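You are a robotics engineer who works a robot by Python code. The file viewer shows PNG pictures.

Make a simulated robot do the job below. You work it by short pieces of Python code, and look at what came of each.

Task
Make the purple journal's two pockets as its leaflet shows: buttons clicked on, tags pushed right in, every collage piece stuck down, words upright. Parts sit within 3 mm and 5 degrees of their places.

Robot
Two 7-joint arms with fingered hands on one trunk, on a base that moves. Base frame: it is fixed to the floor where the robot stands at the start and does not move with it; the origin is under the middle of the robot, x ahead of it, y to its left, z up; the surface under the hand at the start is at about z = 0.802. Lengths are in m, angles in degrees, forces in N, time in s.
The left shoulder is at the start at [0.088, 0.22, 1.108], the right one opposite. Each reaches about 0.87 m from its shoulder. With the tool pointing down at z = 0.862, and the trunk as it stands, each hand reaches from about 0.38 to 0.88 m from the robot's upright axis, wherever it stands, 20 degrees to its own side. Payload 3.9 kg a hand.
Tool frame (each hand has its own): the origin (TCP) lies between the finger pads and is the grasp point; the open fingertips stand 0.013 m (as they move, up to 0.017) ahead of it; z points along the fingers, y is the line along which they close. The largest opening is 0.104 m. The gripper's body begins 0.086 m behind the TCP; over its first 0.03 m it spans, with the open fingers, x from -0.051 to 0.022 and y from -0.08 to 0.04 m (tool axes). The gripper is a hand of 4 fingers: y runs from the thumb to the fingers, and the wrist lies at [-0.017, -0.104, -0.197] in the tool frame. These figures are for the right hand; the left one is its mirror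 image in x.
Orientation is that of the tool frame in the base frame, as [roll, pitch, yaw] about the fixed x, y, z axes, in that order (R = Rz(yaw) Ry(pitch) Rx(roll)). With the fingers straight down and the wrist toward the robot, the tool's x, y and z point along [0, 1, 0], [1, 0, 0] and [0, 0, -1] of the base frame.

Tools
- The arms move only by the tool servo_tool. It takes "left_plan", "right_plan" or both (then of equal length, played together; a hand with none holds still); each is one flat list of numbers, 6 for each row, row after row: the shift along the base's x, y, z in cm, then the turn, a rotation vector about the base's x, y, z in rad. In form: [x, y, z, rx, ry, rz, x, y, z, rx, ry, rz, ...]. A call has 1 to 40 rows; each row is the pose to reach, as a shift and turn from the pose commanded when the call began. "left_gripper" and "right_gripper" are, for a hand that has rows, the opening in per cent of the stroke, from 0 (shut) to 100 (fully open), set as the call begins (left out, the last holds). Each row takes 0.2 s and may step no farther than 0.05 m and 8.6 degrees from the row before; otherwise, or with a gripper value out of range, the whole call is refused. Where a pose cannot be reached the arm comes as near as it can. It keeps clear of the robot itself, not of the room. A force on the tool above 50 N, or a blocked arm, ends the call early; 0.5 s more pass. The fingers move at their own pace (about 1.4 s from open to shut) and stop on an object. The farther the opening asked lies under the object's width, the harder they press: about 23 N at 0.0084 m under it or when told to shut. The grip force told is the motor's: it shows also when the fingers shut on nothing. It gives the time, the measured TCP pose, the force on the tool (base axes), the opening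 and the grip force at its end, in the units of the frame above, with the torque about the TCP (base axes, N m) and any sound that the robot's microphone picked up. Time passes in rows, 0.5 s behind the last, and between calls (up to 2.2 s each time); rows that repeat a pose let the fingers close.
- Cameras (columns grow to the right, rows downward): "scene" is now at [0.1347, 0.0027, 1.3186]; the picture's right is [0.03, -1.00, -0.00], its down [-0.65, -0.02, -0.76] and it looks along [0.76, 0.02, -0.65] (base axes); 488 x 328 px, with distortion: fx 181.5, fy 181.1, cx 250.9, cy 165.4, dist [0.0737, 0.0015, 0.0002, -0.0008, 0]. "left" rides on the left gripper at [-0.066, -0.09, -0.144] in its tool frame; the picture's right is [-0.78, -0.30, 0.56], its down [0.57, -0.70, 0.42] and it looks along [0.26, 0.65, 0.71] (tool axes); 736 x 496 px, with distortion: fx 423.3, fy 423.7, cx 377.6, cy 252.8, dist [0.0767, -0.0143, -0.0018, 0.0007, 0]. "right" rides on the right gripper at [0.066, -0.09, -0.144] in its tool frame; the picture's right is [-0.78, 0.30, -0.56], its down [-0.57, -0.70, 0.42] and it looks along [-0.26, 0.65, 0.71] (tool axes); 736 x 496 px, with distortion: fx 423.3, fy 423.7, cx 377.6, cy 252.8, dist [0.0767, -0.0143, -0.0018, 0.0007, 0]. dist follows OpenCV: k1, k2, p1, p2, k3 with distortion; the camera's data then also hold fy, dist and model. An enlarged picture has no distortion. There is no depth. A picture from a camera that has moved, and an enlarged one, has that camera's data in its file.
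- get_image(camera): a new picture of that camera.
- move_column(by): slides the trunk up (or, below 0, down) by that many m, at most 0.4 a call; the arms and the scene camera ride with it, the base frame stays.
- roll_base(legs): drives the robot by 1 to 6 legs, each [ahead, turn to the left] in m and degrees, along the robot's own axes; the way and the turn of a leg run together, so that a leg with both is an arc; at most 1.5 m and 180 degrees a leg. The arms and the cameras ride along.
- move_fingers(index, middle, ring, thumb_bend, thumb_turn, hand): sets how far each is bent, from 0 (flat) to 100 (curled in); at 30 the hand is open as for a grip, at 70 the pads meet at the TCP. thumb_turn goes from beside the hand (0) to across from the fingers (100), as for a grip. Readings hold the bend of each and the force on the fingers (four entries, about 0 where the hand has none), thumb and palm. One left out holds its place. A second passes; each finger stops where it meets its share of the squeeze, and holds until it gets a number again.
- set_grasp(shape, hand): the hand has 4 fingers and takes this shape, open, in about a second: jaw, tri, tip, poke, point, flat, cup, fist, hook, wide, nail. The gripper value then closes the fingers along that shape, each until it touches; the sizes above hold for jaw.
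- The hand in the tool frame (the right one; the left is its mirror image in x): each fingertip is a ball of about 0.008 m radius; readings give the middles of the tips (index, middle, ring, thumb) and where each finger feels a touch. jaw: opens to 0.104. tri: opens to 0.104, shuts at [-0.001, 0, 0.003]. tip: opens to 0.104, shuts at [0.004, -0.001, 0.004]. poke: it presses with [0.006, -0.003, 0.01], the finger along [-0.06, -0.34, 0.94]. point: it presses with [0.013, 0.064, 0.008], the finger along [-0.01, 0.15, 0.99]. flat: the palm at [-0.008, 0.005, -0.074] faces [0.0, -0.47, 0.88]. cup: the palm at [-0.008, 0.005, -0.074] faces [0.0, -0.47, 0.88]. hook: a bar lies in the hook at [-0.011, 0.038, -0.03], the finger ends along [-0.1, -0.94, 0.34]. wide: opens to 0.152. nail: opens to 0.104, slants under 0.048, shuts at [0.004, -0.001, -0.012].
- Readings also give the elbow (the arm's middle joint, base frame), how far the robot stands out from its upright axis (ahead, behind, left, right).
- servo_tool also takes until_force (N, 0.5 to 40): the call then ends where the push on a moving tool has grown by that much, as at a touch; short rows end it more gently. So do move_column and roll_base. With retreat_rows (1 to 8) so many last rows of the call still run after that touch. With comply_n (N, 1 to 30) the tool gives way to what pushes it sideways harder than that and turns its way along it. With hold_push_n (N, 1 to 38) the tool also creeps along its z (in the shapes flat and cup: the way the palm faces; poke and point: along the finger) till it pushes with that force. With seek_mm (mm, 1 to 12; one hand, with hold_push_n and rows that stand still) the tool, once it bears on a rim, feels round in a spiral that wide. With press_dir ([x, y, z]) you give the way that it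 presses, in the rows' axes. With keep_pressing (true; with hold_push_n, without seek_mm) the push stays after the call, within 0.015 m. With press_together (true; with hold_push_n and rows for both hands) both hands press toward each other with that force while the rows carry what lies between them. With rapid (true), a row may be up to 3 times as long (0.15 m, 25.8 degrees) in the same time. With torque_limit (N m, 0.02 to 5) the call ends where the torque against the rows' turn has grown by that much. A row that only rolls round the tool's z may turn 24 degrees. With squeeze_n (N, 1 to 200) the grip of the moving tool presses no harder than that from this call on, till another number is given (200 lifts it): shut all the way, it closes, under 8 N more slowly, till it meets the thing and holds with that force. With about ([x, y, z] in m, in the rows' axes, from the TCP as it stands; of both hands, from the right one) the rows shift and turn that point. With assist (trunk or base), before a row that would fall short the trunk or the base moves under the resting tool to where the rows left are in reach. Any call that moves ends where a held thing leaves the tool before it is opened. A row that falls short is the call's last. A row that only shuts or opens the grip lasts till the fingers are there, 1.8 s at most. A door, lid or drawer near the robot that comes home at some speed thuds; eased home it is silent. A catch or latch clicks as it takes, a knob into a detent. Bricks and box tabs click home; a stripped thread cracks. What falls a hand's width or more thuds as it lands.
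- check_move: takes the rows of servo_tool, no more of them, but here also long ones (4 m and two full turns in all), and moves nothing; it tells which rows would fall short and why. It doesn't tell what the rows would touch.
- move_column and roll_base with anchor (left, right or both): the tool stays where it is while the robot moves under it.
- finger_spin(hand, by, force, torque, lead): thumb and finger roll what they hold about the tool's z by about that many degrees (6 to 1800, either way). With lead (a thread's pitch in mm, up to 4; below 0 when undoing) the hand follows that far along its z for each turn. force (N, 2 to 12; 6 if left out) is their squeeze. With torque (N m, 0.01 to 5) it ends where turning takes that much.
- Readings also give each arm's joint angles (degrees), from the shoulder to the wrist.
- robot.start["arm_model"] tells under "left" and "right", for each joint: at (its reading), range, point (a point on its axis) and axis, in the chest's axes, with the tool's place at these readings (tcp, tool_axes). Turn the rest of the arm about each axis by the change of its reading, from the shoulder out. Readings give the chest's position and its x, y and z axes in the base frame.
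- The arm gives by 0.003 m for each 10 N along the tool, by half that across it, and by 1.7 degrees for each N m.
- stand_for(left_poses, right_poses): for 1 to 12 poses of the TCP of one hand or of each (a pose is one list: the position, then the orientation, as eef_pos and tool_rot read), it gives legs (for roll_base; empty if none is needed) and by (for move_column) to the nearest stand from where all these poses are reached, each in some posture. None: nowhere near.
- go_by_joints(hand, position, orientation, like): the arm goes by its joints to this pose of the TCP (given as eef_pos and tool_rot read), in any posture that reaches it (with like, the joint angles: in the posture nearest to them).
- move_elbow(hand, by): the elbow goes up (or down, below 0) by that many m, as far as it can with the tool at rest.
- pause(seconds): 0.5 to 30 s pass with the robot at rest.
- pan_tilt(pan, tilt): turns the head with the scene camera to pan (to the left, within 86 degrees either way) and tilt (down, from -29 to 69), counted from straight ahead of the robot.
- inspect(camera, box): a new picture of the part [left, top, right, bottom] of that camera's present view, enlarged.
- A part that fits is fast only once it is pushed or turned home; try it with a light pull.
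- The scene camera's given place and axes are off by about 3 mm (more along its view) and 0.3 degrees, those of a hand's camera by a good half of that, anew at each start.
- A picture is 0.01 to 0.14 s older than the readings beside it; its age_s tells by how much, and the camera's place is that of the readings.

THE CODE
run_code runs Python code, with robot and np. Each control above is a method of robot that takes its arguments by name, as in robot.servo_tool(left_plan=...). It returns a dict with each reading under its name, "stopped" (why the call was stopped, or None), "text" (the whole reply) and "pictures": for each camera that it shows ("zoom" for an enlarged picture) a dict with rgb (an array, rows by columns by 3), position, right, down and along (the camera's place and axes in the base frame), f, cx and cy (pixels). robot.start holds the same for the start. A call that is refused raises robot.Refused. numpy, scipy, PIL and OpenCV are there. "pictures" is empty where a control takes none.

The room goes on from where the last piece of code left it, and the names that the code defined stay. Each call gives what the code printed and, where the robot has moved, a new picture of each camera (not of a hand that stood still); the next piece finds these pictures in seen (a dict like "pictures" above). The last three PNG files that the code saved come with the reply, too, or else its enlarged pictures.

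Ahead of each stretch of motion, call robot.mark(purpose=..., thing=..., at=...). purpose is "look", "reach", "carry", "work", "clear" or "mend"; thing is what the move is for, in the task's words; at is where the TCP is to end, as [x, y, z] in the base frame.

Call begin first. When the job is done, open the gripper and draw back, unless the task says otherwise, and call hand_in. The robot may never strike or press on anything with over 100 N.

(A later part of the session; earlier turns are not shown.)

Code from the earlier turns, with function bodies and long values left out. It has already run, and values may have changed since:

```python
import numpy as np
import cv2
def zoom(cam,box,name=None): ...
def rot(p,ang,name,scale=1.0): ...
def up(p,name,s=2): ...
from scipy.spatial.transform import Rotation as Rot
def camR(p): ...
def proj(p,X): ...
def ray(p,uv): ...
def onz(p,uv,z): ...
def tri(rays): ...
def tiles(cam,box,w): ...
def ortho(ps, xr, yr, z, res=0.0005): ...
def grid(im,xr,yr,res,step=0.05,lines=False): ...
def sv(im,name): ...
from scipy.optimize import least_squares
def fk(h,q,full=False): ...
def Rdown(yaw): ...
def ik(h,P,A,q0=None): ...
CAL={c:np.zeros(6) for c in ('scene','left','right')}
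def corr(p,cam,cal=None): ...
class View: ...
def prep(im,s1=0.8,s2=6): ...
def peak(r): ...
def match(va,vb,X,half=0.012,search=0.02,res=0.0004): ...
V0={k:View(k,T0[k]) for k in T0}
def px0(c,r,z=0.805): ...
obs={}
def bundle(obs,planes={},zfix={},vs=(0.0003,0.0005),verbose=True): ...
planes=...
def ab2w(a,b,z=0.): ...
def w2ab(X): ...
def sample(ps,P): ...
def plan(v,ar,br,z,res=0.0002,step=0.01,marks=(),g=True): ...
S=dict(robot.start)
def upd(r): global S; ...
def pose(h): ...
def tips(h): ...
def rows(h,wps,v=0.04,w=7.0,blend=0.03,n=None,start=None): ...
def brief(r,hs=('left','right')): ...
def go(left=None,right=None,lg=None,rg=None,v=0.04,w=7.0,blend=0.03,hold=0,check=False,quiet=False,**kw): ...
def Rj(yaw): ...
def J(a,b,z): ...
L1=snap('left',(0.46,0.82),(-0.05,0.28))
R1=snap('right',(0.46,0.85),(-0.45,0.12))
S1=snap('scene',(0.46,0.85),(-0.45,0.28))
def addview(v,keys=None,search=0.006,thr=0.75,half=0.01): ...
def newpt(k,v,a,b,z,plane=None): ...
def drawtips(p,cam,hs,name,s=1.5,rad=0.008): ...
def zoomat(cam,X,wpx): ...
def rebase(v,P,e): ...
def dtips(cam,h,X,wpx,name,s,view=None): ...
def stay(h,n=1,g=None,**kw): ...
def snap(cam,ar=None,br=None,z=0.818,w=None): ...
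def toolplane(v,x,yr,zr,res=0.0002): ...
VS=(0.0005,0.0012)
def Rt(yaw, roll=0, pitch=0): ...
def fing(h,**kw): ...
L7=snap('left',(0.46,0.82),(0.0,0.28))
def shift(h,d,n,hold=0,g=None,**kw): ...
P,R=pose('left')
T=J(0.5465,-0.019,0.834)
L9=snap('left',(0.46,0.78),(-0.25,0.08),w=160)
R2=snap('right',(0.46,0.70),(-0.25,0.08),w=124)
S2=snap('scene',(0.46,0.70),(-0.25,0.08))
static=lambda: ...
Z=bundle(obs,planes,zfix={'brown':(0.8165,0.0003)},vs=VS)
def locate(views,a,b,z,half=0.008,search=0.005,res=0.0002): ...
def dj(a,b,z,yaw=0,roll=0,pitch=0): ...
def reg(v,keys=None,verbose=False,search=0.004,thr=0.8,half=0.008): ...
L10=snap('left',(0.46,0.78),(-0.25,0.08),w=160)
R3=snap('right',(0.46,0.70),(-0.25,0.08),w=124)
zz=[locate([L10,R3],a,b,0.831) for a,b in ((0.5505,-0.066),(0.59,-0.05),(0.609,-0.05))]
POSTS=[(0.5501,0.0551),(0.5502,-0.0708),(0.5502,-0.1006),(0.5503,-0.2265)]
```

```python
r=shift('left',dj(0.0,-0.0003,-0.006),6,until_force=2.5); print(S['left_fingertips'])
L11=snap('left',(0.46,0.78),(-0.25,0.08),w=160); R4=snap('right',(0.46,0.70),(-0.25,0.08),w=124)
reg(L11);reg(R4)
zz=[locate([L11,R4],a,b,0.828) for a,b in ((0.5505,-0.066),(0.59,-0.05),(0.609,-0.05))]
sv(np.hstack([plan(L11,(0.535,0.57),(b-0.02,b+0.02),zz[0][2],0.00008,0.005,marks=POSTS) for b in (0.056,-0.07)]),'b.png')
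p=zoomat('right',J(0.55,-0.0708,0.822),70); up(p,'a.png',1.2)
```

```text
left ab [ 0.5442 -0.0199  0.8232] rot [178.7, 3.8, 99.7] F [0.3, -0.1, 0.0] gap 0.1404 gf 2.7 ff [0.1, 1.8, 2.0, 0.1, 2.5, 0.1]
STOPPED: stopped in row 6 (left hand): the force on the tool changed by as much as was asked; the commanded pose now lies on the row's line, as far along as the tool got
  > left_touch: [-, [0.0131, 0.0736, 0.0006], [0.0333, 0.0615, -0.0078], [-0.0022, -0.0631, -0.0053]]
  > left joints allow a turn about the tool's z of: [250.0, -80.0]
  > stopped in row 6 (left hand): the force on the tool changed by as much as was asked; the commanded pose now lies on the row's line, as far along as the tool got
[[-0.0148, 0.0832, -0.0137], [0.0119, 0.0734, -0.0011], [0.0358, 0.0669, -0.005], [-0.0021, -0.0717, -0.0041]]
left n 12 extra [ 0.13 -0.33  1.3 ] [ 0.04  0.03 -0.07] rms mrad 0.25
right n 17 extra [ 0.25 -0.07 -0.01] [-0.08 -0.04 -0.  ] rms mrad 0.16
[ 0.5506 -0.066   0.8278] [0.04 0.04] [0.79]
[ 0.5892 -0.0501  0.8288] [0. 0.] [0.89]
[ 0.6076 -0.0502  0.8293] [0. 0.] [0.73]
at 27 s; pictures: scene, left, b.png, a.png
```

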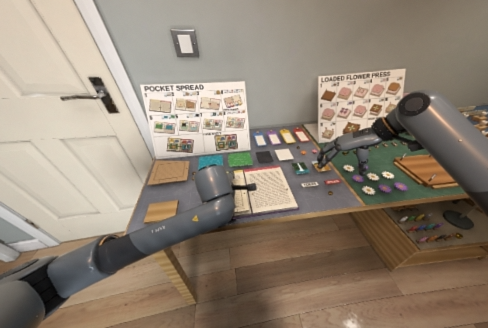

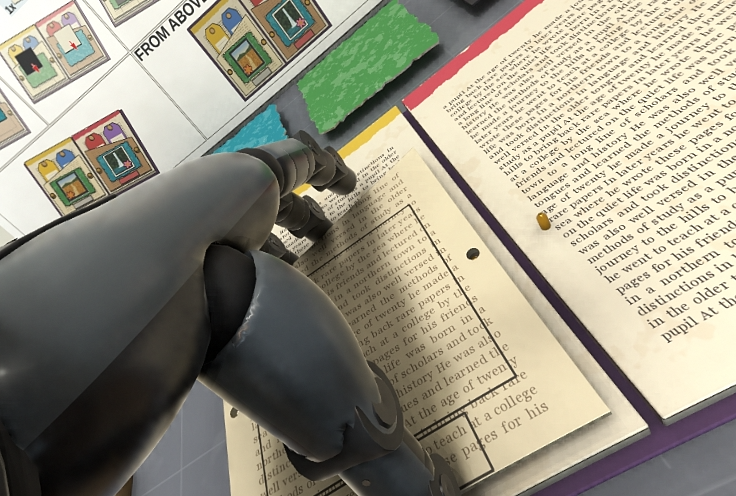

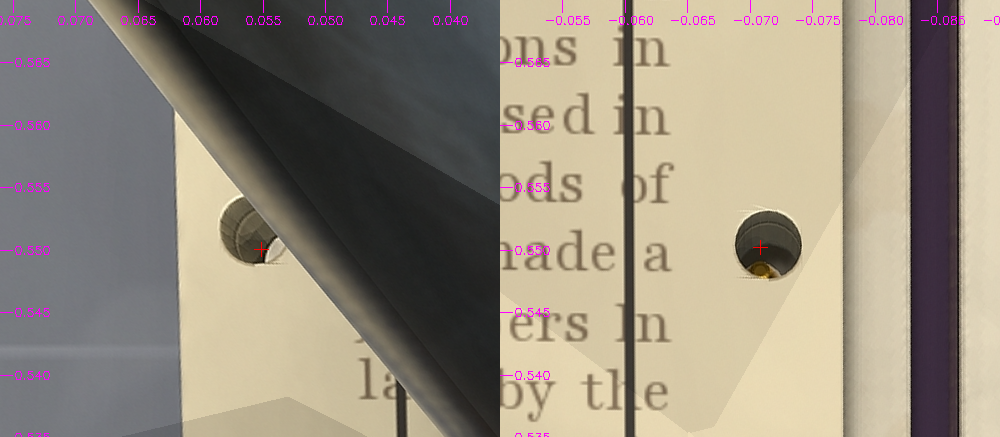

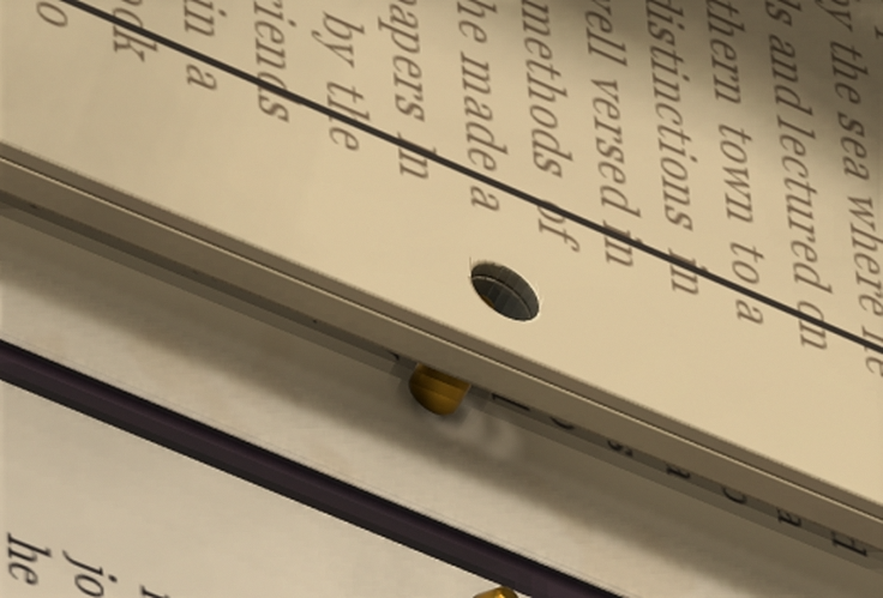

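```python
robot.mark(purpose='clear',thing='cream pocket',at=[float(x) for x in pose('left')[0]])
r=upd(robot.set_grasp(shape='wide',hand='left')); brief(r,['left']); print(S['left_fingertips'])
L12=snap('left',(0.46,0.78),(-0.25,0.08),w=160); R5=snap('right',(0.46,0.70),(-0.25,0.08),w=124)
reg(L12);reg(R5)
zz=[locate([L12,R5],a,b,0.821) for a,b in ((0.5505,-0.062),(0.59,-0.05),(0.609,-0.05))]
sv(np.hstack([plan(L12,(0.535,0.57),(b-0.02,b+0.02),0.821,0.00008,0.005,marks=POSTS) for b in (0.056,-0.07)]),'b.png')
p=zoomat('right',J(0.55,-0.0708,0.822),70); up(p,'a.png',1.2)
```

```text
left ab [ 0.5443 -0.0192  0.8209] rot [178.9, 3.9, 99.7] F [0.8, 0.0, 0.5] gap 0.1385 gf 0.1 ff [0.0, 0.0, 0.1, 0.0, 0.0, 0.1]
[[-0.0146, 0.083, -0.0156], [0.0109, 0.0792, -0.0047], [0.0359, 0.0739, -0.01], [-0.0025, -0.0765, -0.008]]
left n 8 extra [-0.28 -1.92 -0.12] [-0.02  0.01 -0.06] rms mrad 0.24
right n 17 extra [ 0.14 -0.28 -0.04] [-0.09 -0.04 -0.  ] rms mrad 0.16
[ 0.5508 -0.062   0.8206] [0.03 0.03] [0.83]
[ 0.5904 -0.0499  0.8206] [0.01 0.01] [0.92]
[ 0.6095 -0.0499  0.8206] [0.01 0.01] [0.82]
at 28 s; pictures: scene, left, b.png, a.png
```

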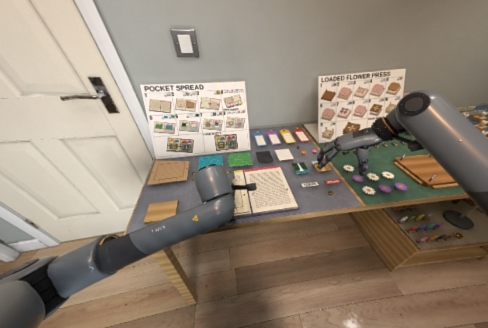

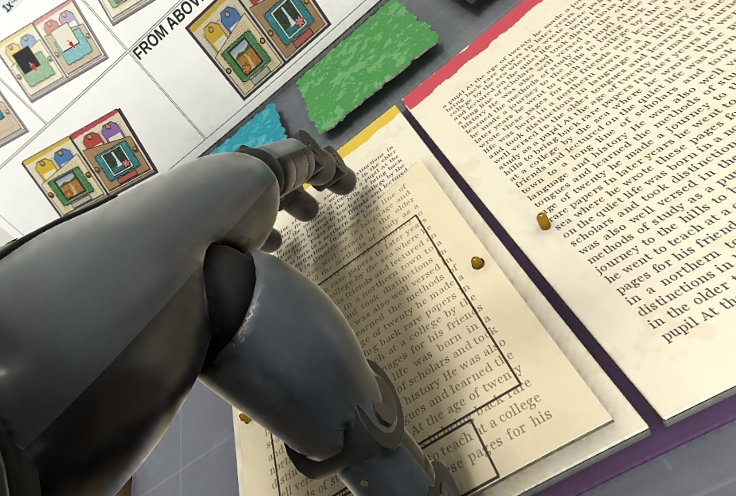

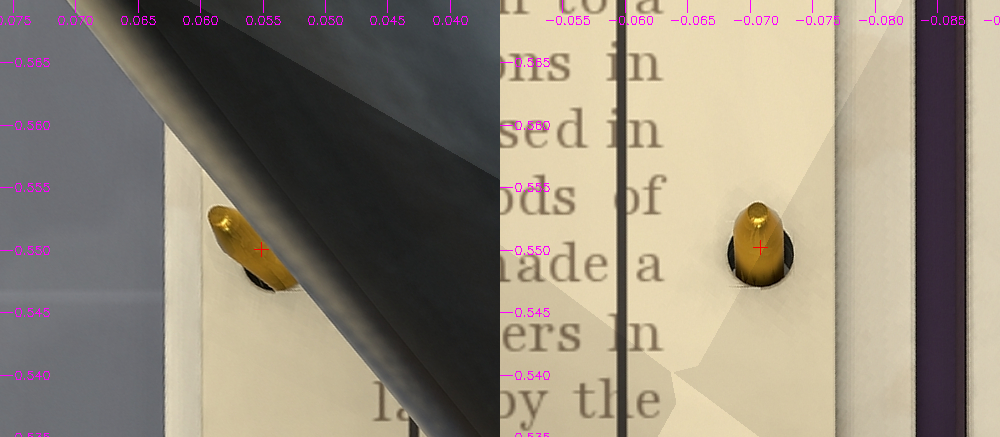

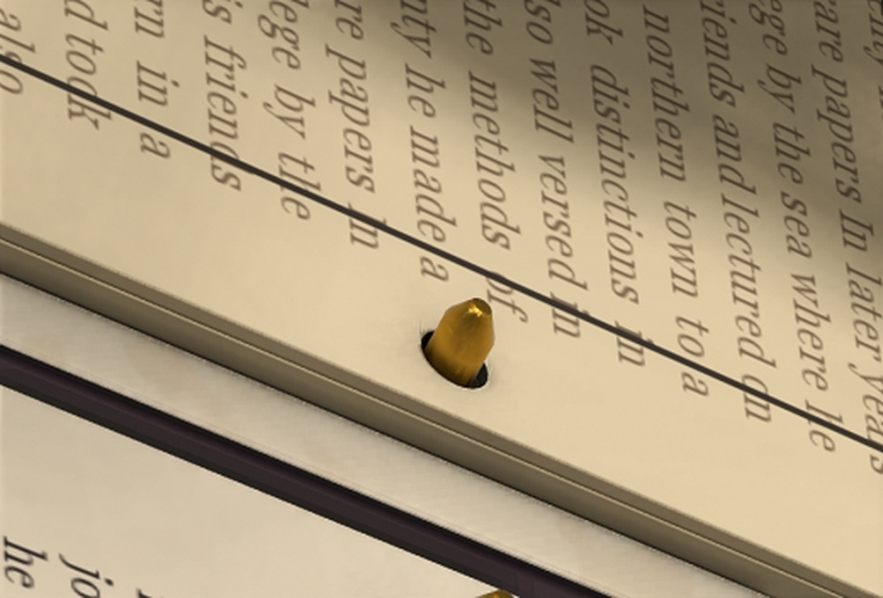

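```python
sv(np.hstack([plan(v,(0.65,0.87),(0.115,0.28),z,0.0003,0.02) for v,z in ((V0['scene'],0.8165),(L1,0.8165),(L1,0.803))]),'a.png')
sv(np.hstack([plan(v,(0.80,0.90),(-0.15,0.29),0.803,0.0004,0.02) for v in (S1,)]),'b.png')
# leaflet plane from features seen by two cameras
def gray(p): return cv2.cvtColor(p['rgb'],cv2.COLOR_RGB2GRAY)
def sift(v,box=None):
    sf=cv2.SIFT_create(); N=[];D=[]
    for p in v.raw[1:] if len(v.raw)>1 and 'dist' in v.raw[0] else v.raw:
        k,d=sf.detectAndCompute(gray(p),None)
        if d is None: continue
        uv=np.array([x.pt for x in k]); N.append((uv-[p['cx'],p['cy']])/p['f']); D.append(d)
    return np.vstack(N),np.vstack(D)
Sl=View('scene',tiles('scene',[140,80,255,162],82))
Na,Da=sift(Sl);Nb,Db=sift(V0['left'])
ms=cv2.BFMatcher().knnMatch(Da,Db,k=2); P3=[]
for m,n in ms:
    if m.distance<0.8*n.distance:
        X,e=tri([Sl.ray(Na[m.queryIdx]),V0['left'].ray(Nb[m.trainIdx])])
        X=w2ab(X)
        if e[0]<0.0006 and 0.82<X[0]<1.05 and X[2]>0.82: P3.append(X)
P3=np.array(P3); print(len(P3))
A=np.c_[np.ones(len(P3)),P3[:,1],P3[:,2]-0.802]
LF=least_squares(lambda c:(A@c-P3[:,0])/0.001,[0.84,0,0.3],loss='cauchy').x; print(LF,np.median(np.abs(A@LF-P3[:,0])))
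```

```text
368
[ 0.82586078 -0.00696808  0.5845959 ] 0.000532190738657845
at 28 s; pictures: a.png, b.png
```

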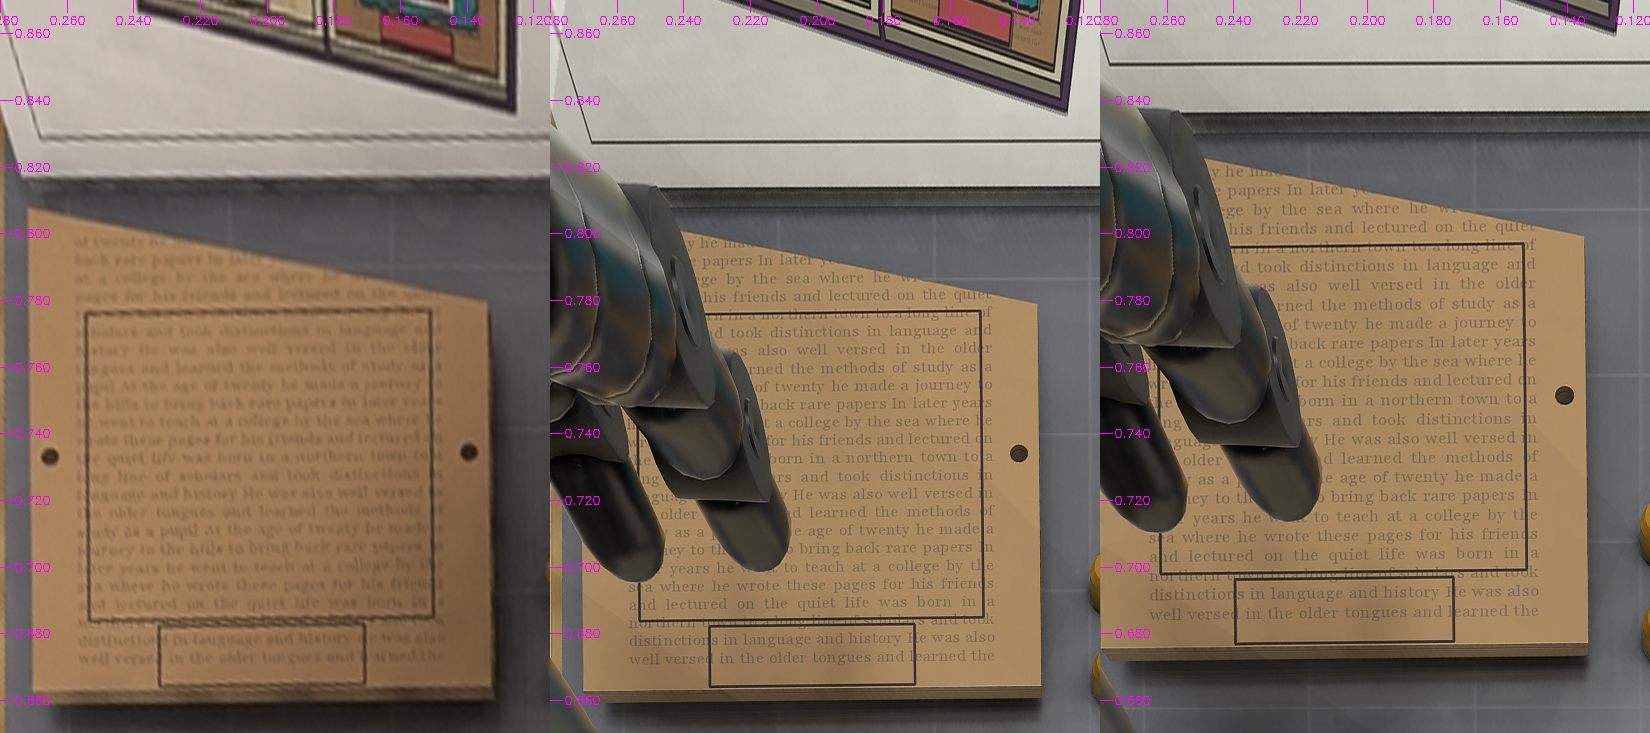

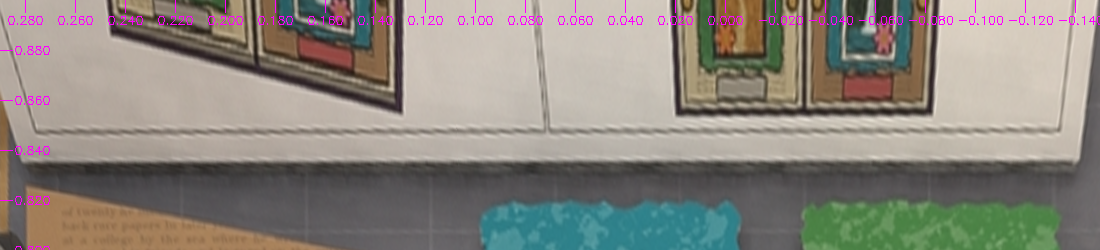

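```python
P,R=pose('left'); G=J(0.7262,0.2015,0.8087); RG=Rt(-10)
robot.mark(purpose='reach',thing='brown pocket',at=[float(x) for x in G])
r=go(left=[(P+[0,0,0.04],None),(G+[0,0,0.05],RG),(G+[0,0,0.012],RG)],v=0.035,blend=0.025,hold=1,lg=96)
print(S['left_fingertips']); print(np.round(w2ab(tips('left')),4).tolist())
L13=snap('left',(0.65,0.86),(-0.05,0.28)); reg(L13)
sv(plan(L13,(0.65,0.83),(0.115,0.28),0.8165,0.00025,0.02,marks=w2ab(tips('left'))),'a.png')
```

```text
left ab [0.7275 0.2007 0.8209] rot [179.8, -0.1, 92.1] F [-0.2, -0.3, -0.5] gap 0.1464 gf 0.1 ff [0.0, 0.0, 0.1, 0.1, 0.0, 0.0]
  > left joints allow a turn about the tool's z of: [90.0, -120.0]
[[-0.0145, 0.0804, -0.0117], [0.0112, 0.0811, -0.0114], [0.037, 0.0803, -0.0143], [0.0002, -0.0819, -0.0124]]
[[0.8043, 0.1728, 0.8329], [0.8093, 0.198, 0.8326], [0.8128, 0.2236, 0.8355], [0.6468, 0.2147, 0.833]]
left n 7 extra [ 0.32 -0.14 -1.19] [0.07 0.04 0.02] rms mrad 0.24
at 31 s; pictures: scene, left, a.png
```

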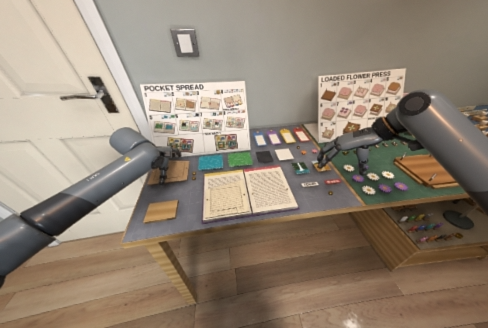

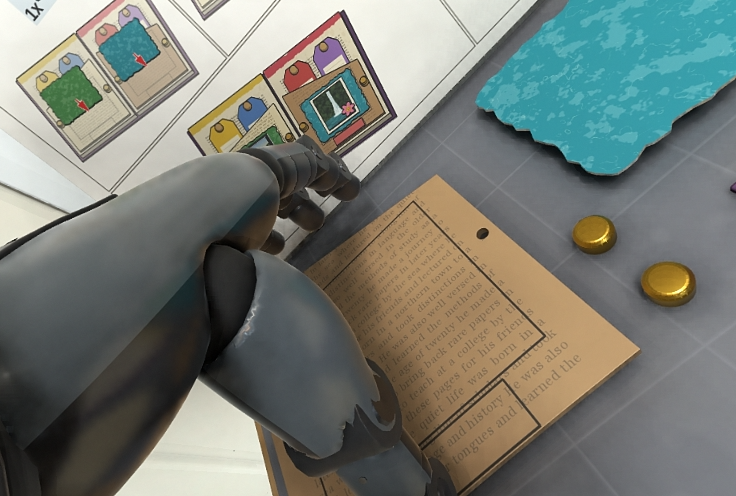

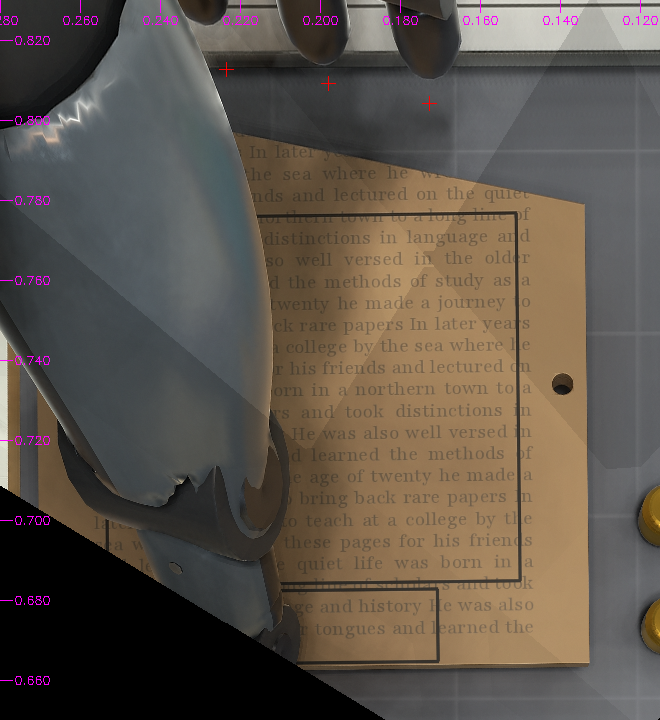

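```python
def truetcp(v):
    P,R=v.tcp; p0=corr(v.raw[0],v.cam); p1=corr(v.raw[0],v.cam,CAL[v.cam]+v.extra)
    D=camR(p1).T@camR(p0); return p1['position']+D@(P-p0['position']),D@R
print(np.round(w2ab(truetcp(L13)[0]),4))
r=shift('left',dj(-0.0006,0.0005,-0.0130),4,hold=1)
r=stay('left',1,g=70,squeeze_n=4); print(S['left_fingertips'],S['t']); print(np.round(w2ab(tips('left')),4).tolist())
```

```text
[0.7267 0.1999 0.8216]
left ab [0.727  0.2024 0.8096] rot [179.8, -0.1, 92.1] F [0.2, 0.2, 1.1] gap 0.1464 gf 0.1 ff [0.0, 0.0, 0.1, 0.0, 0.0, 0.1]
  > left joints allow a turn about the tool's z of: [80.0, -120.0]
left ab [0.7259 0.2014 0.8113] rot [179.8, -0.1, 92.1] F [-0.4, -0.4, 3.2] gap 0.1284 gf 4.2 ff [1.9, 0.8, 2.0, 0.0, 5.1, 0.1]
  > left_touch: [[-0.013, 0.063, -0.0059], [0.0118, 0.0633, -0.0041], [0.036, 0.0632, -0.0044], [0.0005, -0.0656, -0.0064]]
  > left joints allow a turn about the tool's z of: [80.0, -120.0]
[[-0.0138, 0.07, -0.004], [0.0106, 0.0704, -0.0026], [0.0364, 0.07, -0.0047], [-0.0003, -0.0739, -0.0048]] 33.4
[[0.7926, 0.176, 0.8155], [0.7971, 0.2, 0.8142], [0.801, 0.2255, 0.8163], [0.653, 0.2136, 0.8158]]
at 33 s; pictures: scene, left
```

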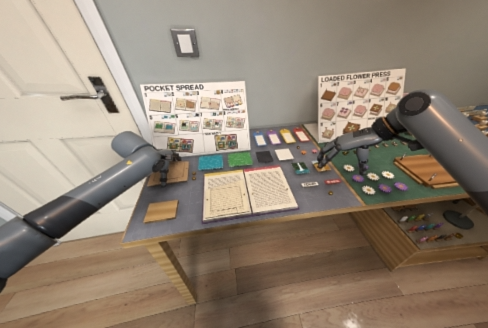

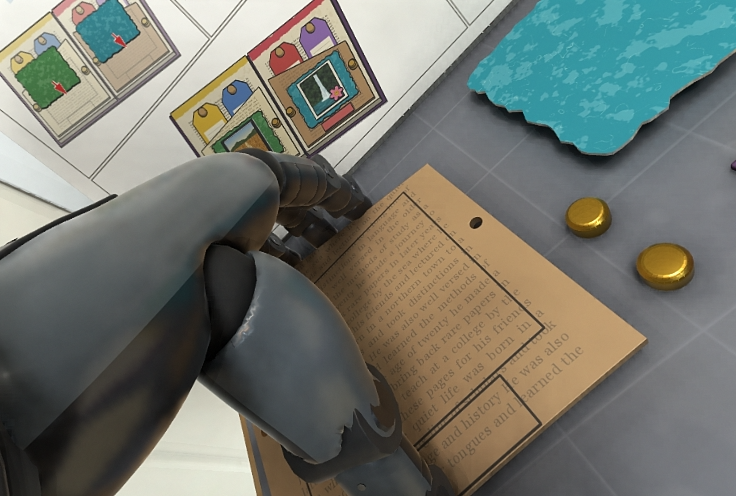

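```python
robot.mark(purpose='carry',thing='brown pocket',at=[float(x) for x in J(0.543,-0.164,0.823)])
r=shift('left',[0,0,0.010],4); print(S['left_fingertips'])
```

```text
left ab [0.7256 0.2016 0.8192] rot [179.8, -0.1, 92.1] F [0.7, -0.1, 0.1] gap 0.129 gf 4.0 ff [2.1, 1.2, 0.5, 0.0, 3.5, 0.1]
  > left_touch: [[-0.0129, 0.0627, -0.0043], [0.0116, 0.0643, -0.0033], [0.0355, 0.0641, -0.0044], [0.0014, -0.0656, -0.0046]]
  > left joints allow a turn about the tool's z of: [90.0, -120.0]
[[-0.0128, 0.0697, -0.0036], [0.0111, 0.07, -0.0021], [0.0361, 0.0709, -0.0061], [-0.0003, -0.0729, -0.0039]]
at 35 s; pictures: scene, left
```

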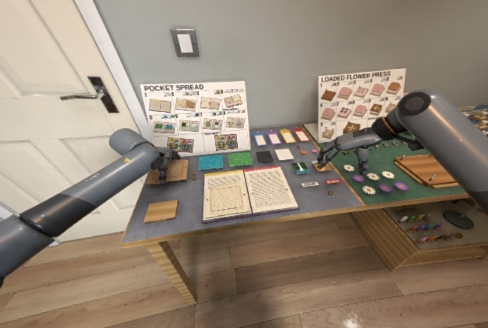

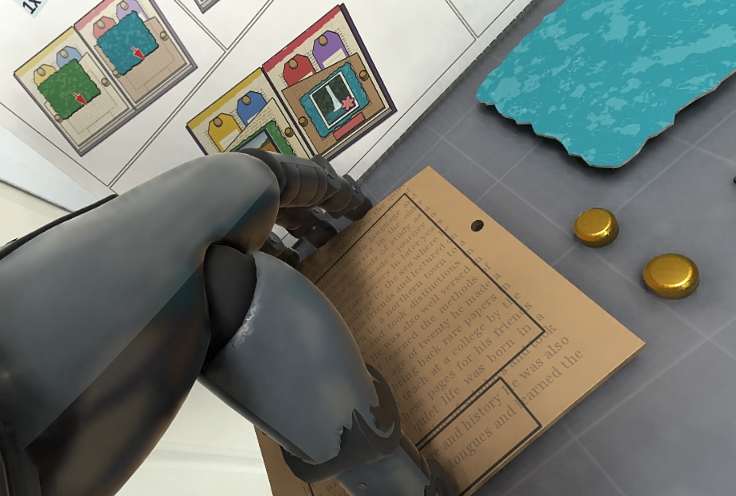

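```python
def handshot(h,box): return zoom(h,box)
def imshift(a,b):
    A=prep(a['rgb']);B=prep(b['rgb']); H,W=A.shape; m=40
    r=cv2.matchTemplate(B,A[m:-m,m:-m],cv2.TM_CCOEFF_NORMED); i,j,mx=peak(r); return np.round(np.array([j-m,i-m])/a['f']*170,3),round(mx,2)  # ~mm
boxes=[[380,200,500,280],[440,350,560,430]]
a=[handshot('left',b) for b in boxes]
r=upd(robot.pause(seconds=1.0)); brief(r,['left']); print(S['left_fingertips'])
b=[handshot('left',b) for b in boxes]
for x,y in zip(a,b): print(imshift(x,y))
sv(b[0]['rgb'],'a.png')
```

```text
left ab [0.7259 0.2015 0.8189] rot [179.8, -0.1, 92.1] F [0.7, 0.9, -0.4] gap 0.1284 gf 4.2 ff [2.1, 2.0, 0.2, 0.0, 3.9, 0.1]
  > left_touch: [[-0.0133, 0.063, -0.0047], [0.0116, 0.064, -0.0028], -, [0.0025, -0.0662, -0.0042]]
[[-0.0139, 0.07, -0.0042], [0.0111, 0.07, -0.0021], [0.0353, 0.0718, -0.0072], [0.0015, -0.0733, -0.0042]]
(array([-0.233,  0.057], dtype=float32), 0.97)
(array([-0.497,  0.279], dtype=float32), 0.98)
at 36 s; pictures: scene, a.png
```

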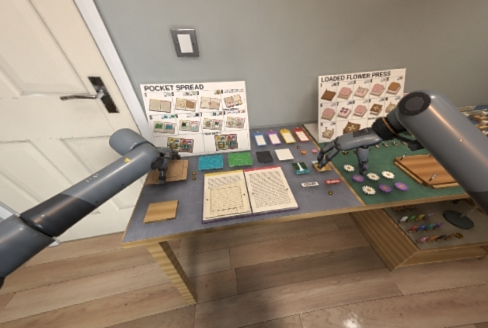

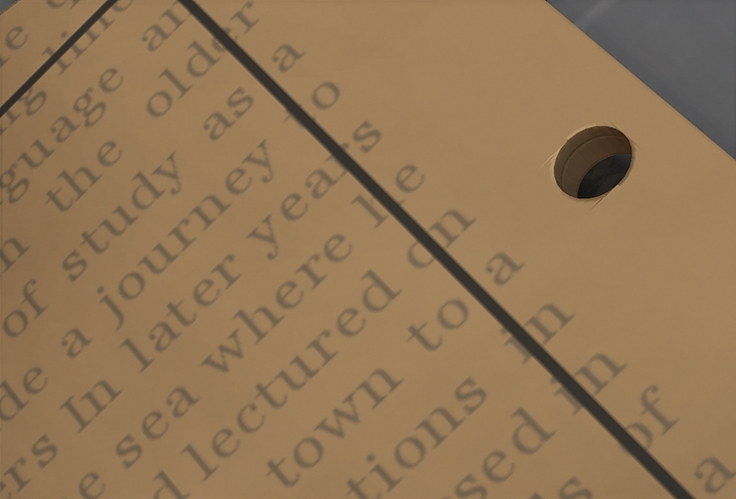

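```python
P,R=pose('left'); T=J(0.5427,-0.1655,0.8335)
r=go(left=[(P+J(-0.004,0,0.03),None),(T+[0,0,0.016],Rt(-10.1,0,-0.8)),(T,None)],v=0.035,blend=0.02,hold=1)
print(S['left_fingertips'])
L14=snap('left',(0.46,0.78),(-0.40,-0.08),w=160); R6=snap('right',(0.46,0.70),(-0.25,0.08),w=124); S3=snap('scene',(0.46,0.70),(-0.25,0.08))
sv(np.hstack([plan(v,(0.46,0.66),(-0.265,-0.08),0.838,0.0004,0.02,marks=POSTS) for v in (L14,R6,S3)]),'a.png')
```

```text
left ab [ 0.5439 -0.165   0.8353] rot [179.2, 0.1, 91.3] F [0.7, 0.1, -0.3] gap 0.1249 gf 4.0 ff [2.3, 2.0, 1.3, 0.0, 5.4, 0.1]
  > left_touch: [[-0.0129, 0.0631, -0.0037], [0.0104, 0.0637, -0.0029], [0.0364, 0.0646, -0.0007], [0.0012, -0.0659, -0.0037]]
  > left joints allow a turn about the tool's z of: [170.0, -100.0]
[[-0.0124, 0.0698, -0.0039], [0.0111, 0.07, -0.0021], [0.0363, 0.0696, -0.005], [0.0, -0.0722, -0.0052]]
at 40 s; pictures: scene, left, a.png
```

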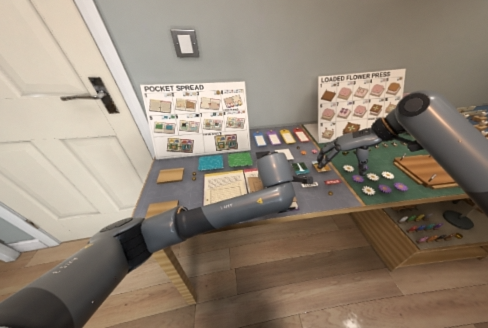

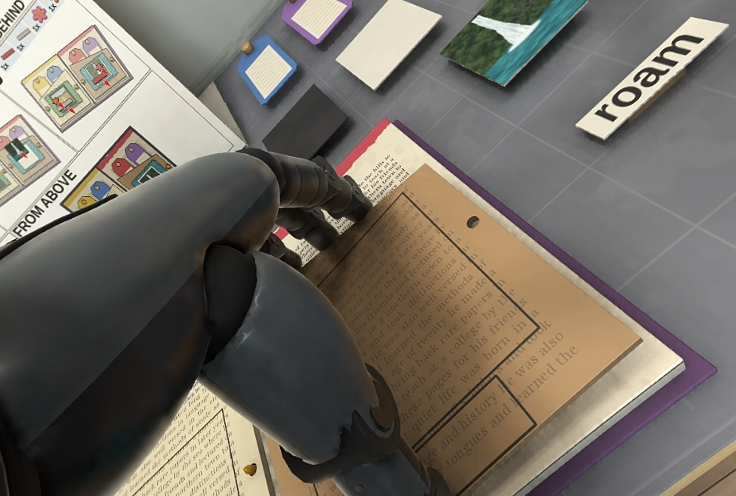

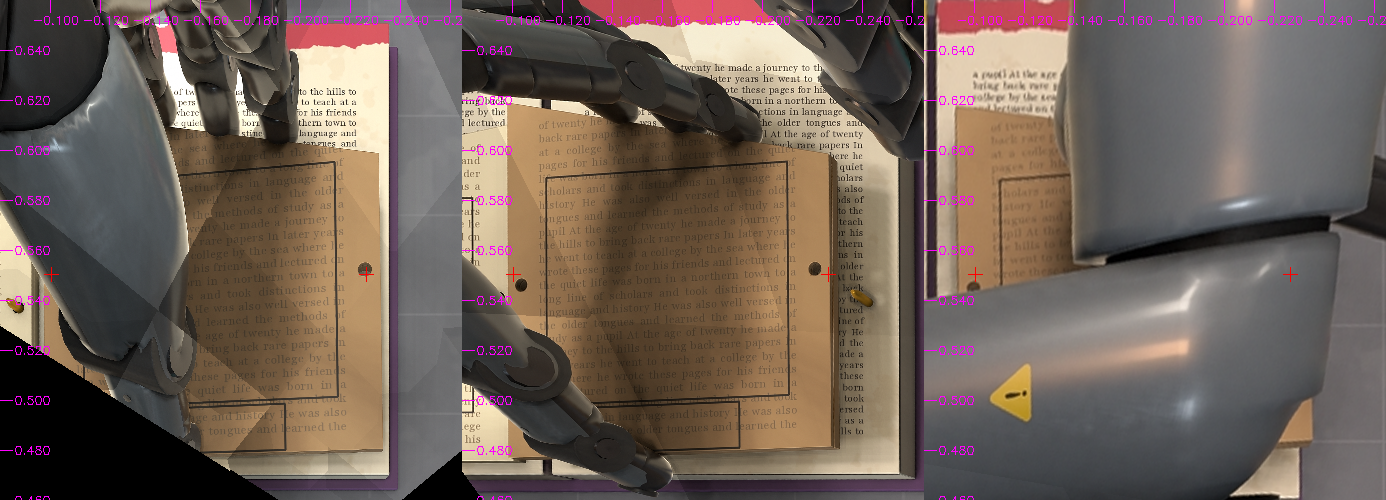

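```python
def static(): return [k for k in obs if not k.startswith(('cream','brown')) ]
def reg2(v,**kw): 
    ks=[k for k in static() if not (k.startswith('pg') and w2ab(obs[k][0])[0]<0.635)]
    reg(v,ks,**kw)
reg2(L14);reg2(R6)
sv(np.hstack([plan(R6,(0.53,0.57),(-0.125,-0.085),0.836,0.0001,0.005),plan(S3,(0.53,0.57),(-0.125,-0.085),0.836,0.0001,0.005),plan(R6,(0.53,0.57),(-0.245,-0.205),0.843,0.0001,0.005),plan(L14,(0.53,0.57),(-0.245,-0.205),0.843,0.0001,0.005)]),'a.png')
pts=[]
for a,b,z in ((0.55,-0.22,0.843),(0.59,-0.213,0.843),(0.503,-0.213,0.842),(0.497,-0.19,0.84),(0.585,-0.16,0.84),(0.54,-0.18,0.84)): pts.append(locate([L14,R6],a,b,z))
for a,b,z in ((0.585,-0.112,0.836),(0.60,-0.105,0.836),(0.56,-0.113,0.836)): pts.append(locate([R6,S3],a,b,z))
```

```text
left n 6 extra [-0.51 -0.46  0.15] [ 0.03  0.05 -0.07] rms mrad 0.37
right n 6 extra [0.04 0.09 0.19] [-0.06 -0.02 -0.01] rms mrad 0.08
[ 0.5503 -0.2201  0.8424] [0.2 0.2] [0.61]
[ 0.5029 -0.213   0.8424] [0.06 0.06] [0.81]
[ 0.4967 -0.1902  0.841 ] [0.06 0.06] [0.93]
[ 0.5869 -0.1593  0.8382] [0.03 0.03] [0.78]
at 40 s; pictures: a.png
```

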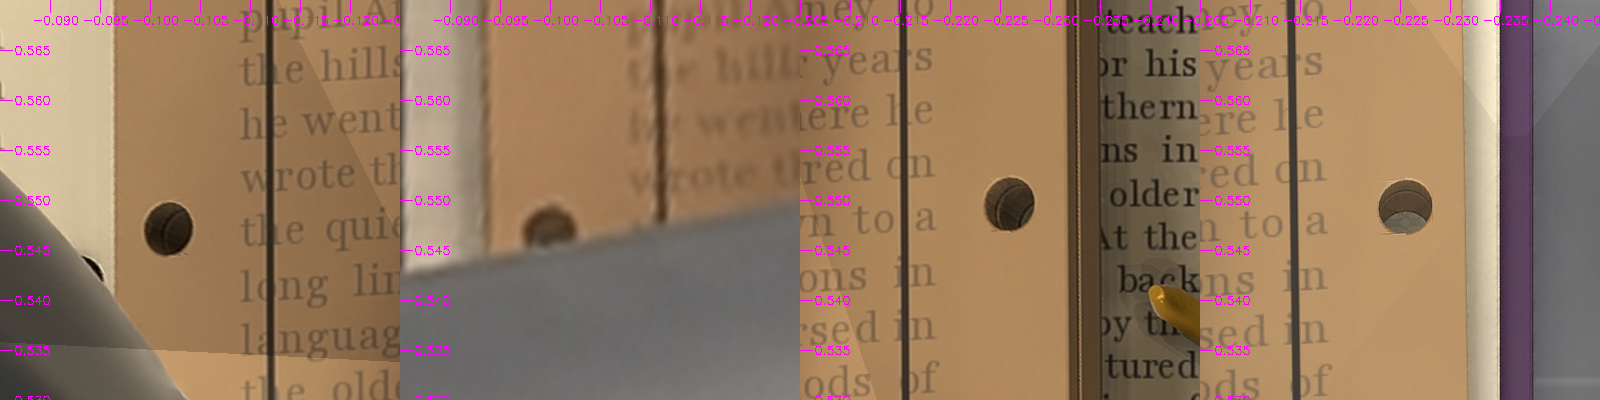

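```python
def about_rows(h,C,steps):
    """steps: list of dj-vectors (shift of point C, turn about C) -> TCP rows"""
    P,R=pose(h); out=[]
    for d in steps:
        Q=Rot.from_rotvec(d[3:]).as_matrix(); out+=list((C+d[:3]+Q@(P-C)-P)*100)+list(d[3:])
    return [float(round(x,5)) for x in out]
C=J(0.5489,-0.1628,0.8386)
st=[dj(0.0007,-0.0004,-0.001,-0.4,1.8,-0.3),dj(0.0013,-0.0007,-0.004,-0.82,3.7,-0.55),dj(0.0013,-0.0007,-0.007,-0.82,3.7,-0.55)]
r=upd(robot.servo_tool(left_plan=about_rows('left',C,st))); brief(r,['left'])
L15=snap('left',(0.46,0.78),(-0.40,-0.08),w=160); R7=snap('right',(0.46,0.85),(-0.35,0.08),w=124); S4=snap('scene',(0.50,0.60),(-0.15,-0.05))
reg2(L15);reg2(R7)
sv(np.hstack([plan(R7,(0.53,0.57),(-0.12,-0.08),0.8316,0.0001,0.005,marks=POSTS),plan(S4,(0.53,0.57),(-0.12,-0.08),0.8316,0.0001,0.005,marks=POSTS),plan(R7,(0.53,0.57),(-0.245,-0.205),0.8316,0.0001,0.005,marks=POSTS),plan(L15,(0.53,0.57),(-0.245,-0.205),0.8316,0.0001,0.005,marks=POSTS)]),'a.png')
```

```text
left ab [ 0.5436 -0.1681  0.8286] rot [179.3, -3.9, 90.8] F [-0.5, 0.8, -0.6] gap 0.1256 gf 3.8 ff [2.2, 1.7, 0.8, 0.0, 4.4, 0.1]
  > left_touch: [[-0.0144, 0.0624, -0.0044], [0.0106, 0.064, -0.0025], [0.0352, 0.0643, -0.0002], [0.0008, -0.0657, -0.0041]]
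  > left joints allow a turn about the tool's z of: [160.0, -110.0]
left n 4 extra [-1.79  0.47  0.89] [-0.03  0.    0.05] rms mrad 0.43
right n 6 extra [ 0.   -0.    0.22] [-0.06 -0.02 -0.  ] rms mrad 0.09
at 41 s; pictures: scene, left, a.png
```

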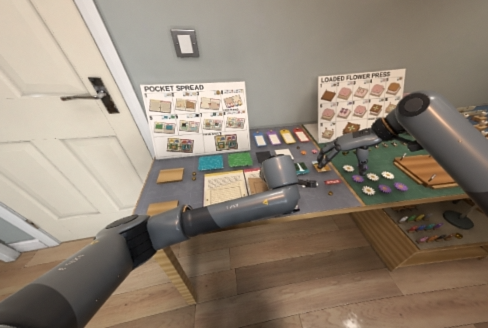

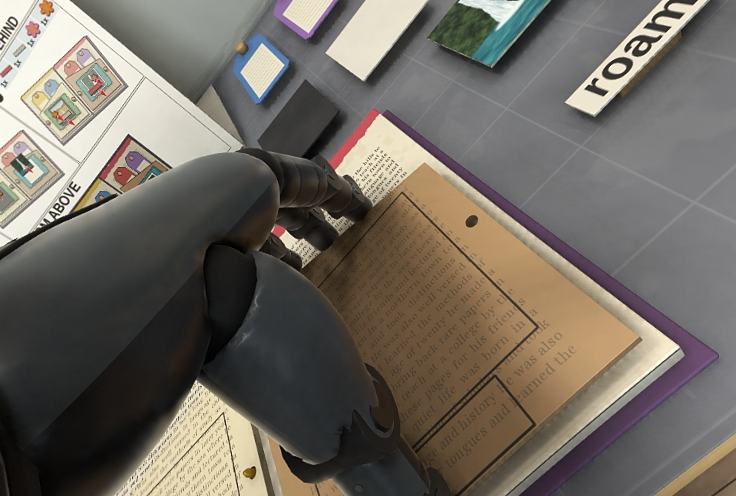

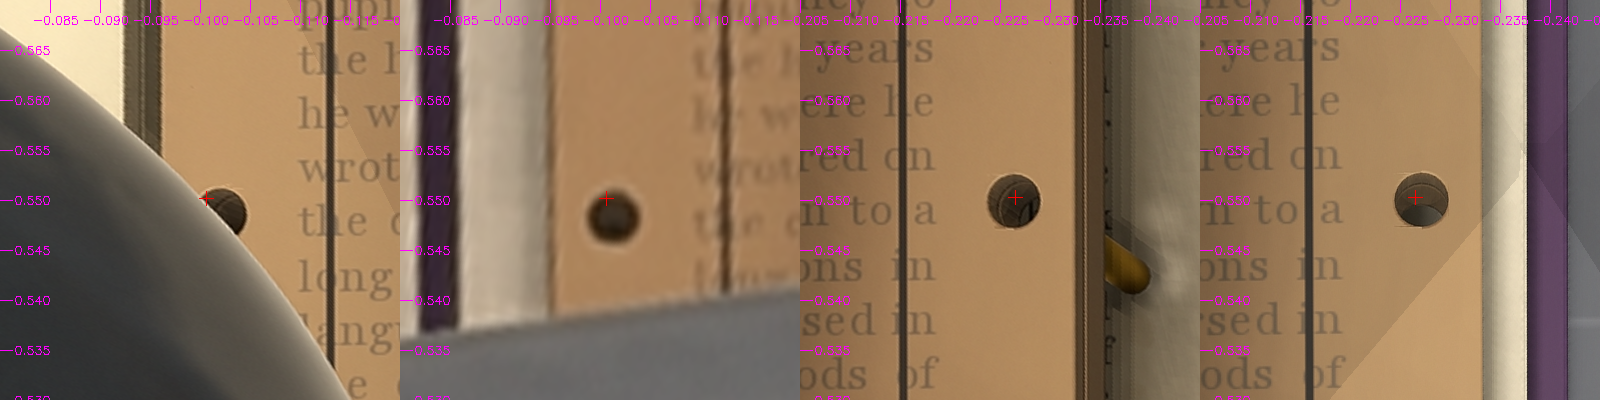

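```python
C=J(0.5492,-0.1642,0.8317)
st=[dj(0.001,0.0006,-z,-0.4,0.3,0) for z in (0.0005,0.002,0.0035,0.005,0.0065,0.008,0.0095)]
r=upd(robot.servo_tool(left_plan=about_rows('left',C,st),until_force=2.5)); brief(r,['left'])
L16=snap('left',(0.46,0.78),(-0.40,-0.08),w=160); R8=snap('right',(0.46,0.85),(-0.35,0.08),w=124); S5=snap('scene',(0.50,0.60),(-0.15,-0.05))
reg2(L16);reg2(R8)
zq=0.825
sv(np.hstack([plan(R8,(0.53,0.57),(-0.12,-0.08),zq,0.0001,0.005,marks=POSTS),plan(S5,(0.53,0.57),(-0.12,-0.08),zq,0.0001,0.005,marks=POSTS),plan(R8,(0.53,0.57),(-0.245,-0.205),zq,0.0001,0.005,marks=POSTS),plan(L16,(0.53,0.57),(-0.245,-0.205),zq,0.0001,0.005,marks=POSTS)]),'a.png')
```

```text
left ab [ 0.5455 -0.1649  0.8211] rot [179.1, -3.9, 90.3] F [0.5, 0.9, 1.3] gap 0.126 gf 4.3 ff [2.0, 2.5, 0.5, 0.1, 3.8, 0.1]
STOPPED: stopped in row 7 (left hand): the force on the tool changed by as much as was asked; the commanded pose now lies on the row's line, as far along as the tool got
  > left_touch: [[-0.013, 0.063, -0.0025], [0.0093, 0.0674, 0.0012], [0.0361, 0.0645, -0.0009], [0.0003, -0.0664, -0.0039]]
  > left joints allow a turn about the tool's z of: [160.0, -40.0]
  > stopped in row 7 (left hand): the force on the tool changed by as much as was asked; the commanded pose now lies on the row's line, as far along as the tool got
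left n 4 extra [-0.49 -0.56  0.14] [-0.03  0.05  0.01] rms mrad 0.42
right n 6 extra [0.05 0.05 0.23] [-0.07 -0.02 -0.01] rms mrad 0.08
at 43 s; pictures: scene, left, a.png
```

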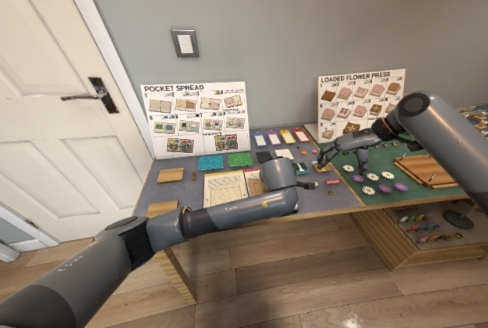

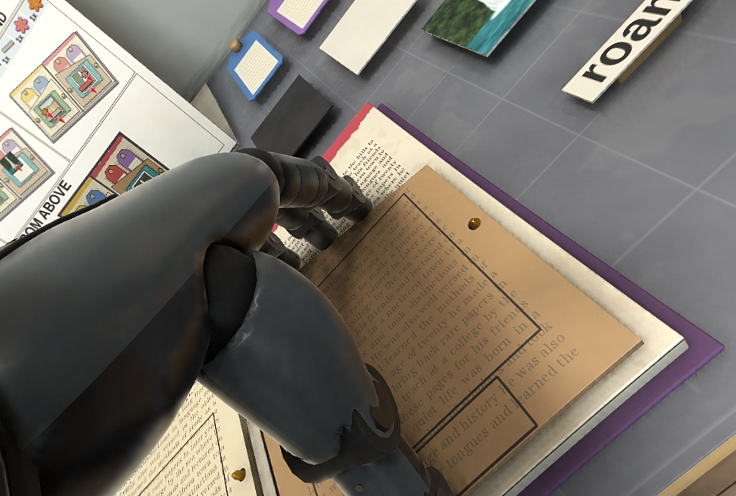

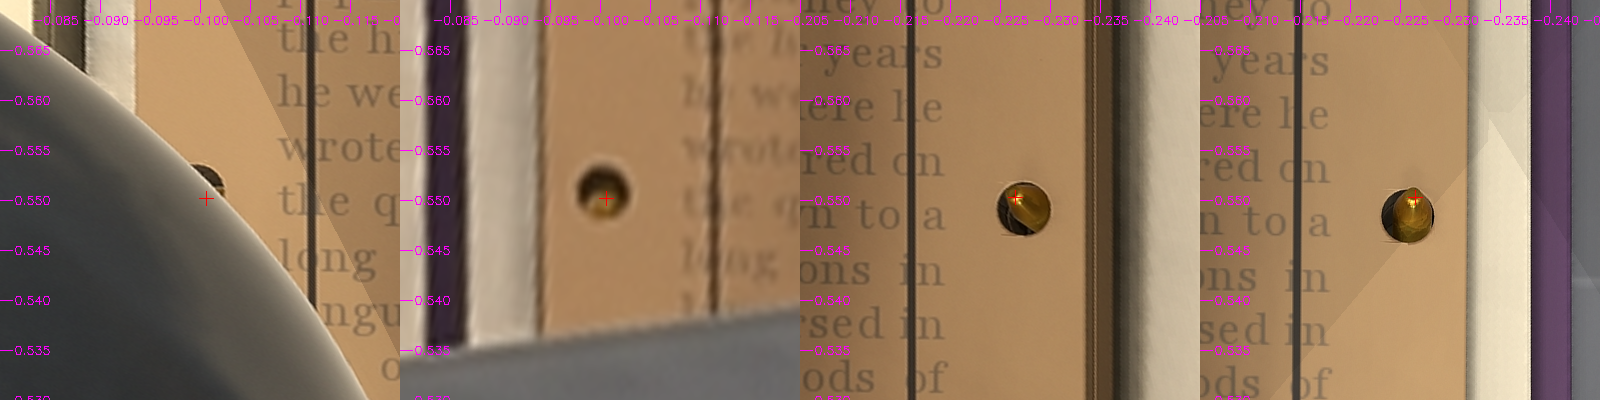

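```python
P,R=pose('left')
robot.mark(purpose='clear',thing='brown pocket',at=[float(x) for x in P+[0,0,0.05]])
r=stay('left',2,g=92)
r=go(left=[(P+[0,0,0.05],Rj(-10))],v=0.025)
R9=snap('right',(0.46,0.85),(-0.42,0.12),w=124); reg2(R9)
sv(plan(R9,(0.47,0.64),(-0.25,0.0),0.8206,0.0002,0.02,marks=POSTS),'a.png')
sv(np.hstack([plan(v,(0.65,0.72),(0.09,0.13),0.8105,0.0001,0.01) for v in (L13,L1,V0['left'])]),'b.png')
sv(np.hstack([plan(v,(0.50,0.54),(-0.40,-0.36),0.8105,0.0001,0.01) for v in (R9,V0['right'],S1)]),'c.png')
```

```text
left ab [ 0.5456 -0.1651  0.8208] rot [179.3, -3.9, 90.2] F [-0.3, -0.9, 0.8] gap 0.1404 gf 0.0 ff [0.0, 0.0, 0.0, 0.0, 0.0, 0.0]
  > left joints allow a turn about the tool's z of: [160.0, -40.0]
left ab [ 0.5449 -0.1655  0.8714] rot [180.0, 0.1, 91.8] F [0.5, -0.8, -0.3] gap 0.1404 gf 0.0 ff [0.0, 0.1, 0.1, 0.0, 0.0, 0.0]
  > left joints allow a turn about the tool's z of: [170.0, -30.0]
right n 6 extra [ 0.09 -0.13 -0.11] [-0.09 -0.03 -0.  ] rms mrad 0.21
at 45 s; pictures: scene, left, a.png, b.png, c.png
```

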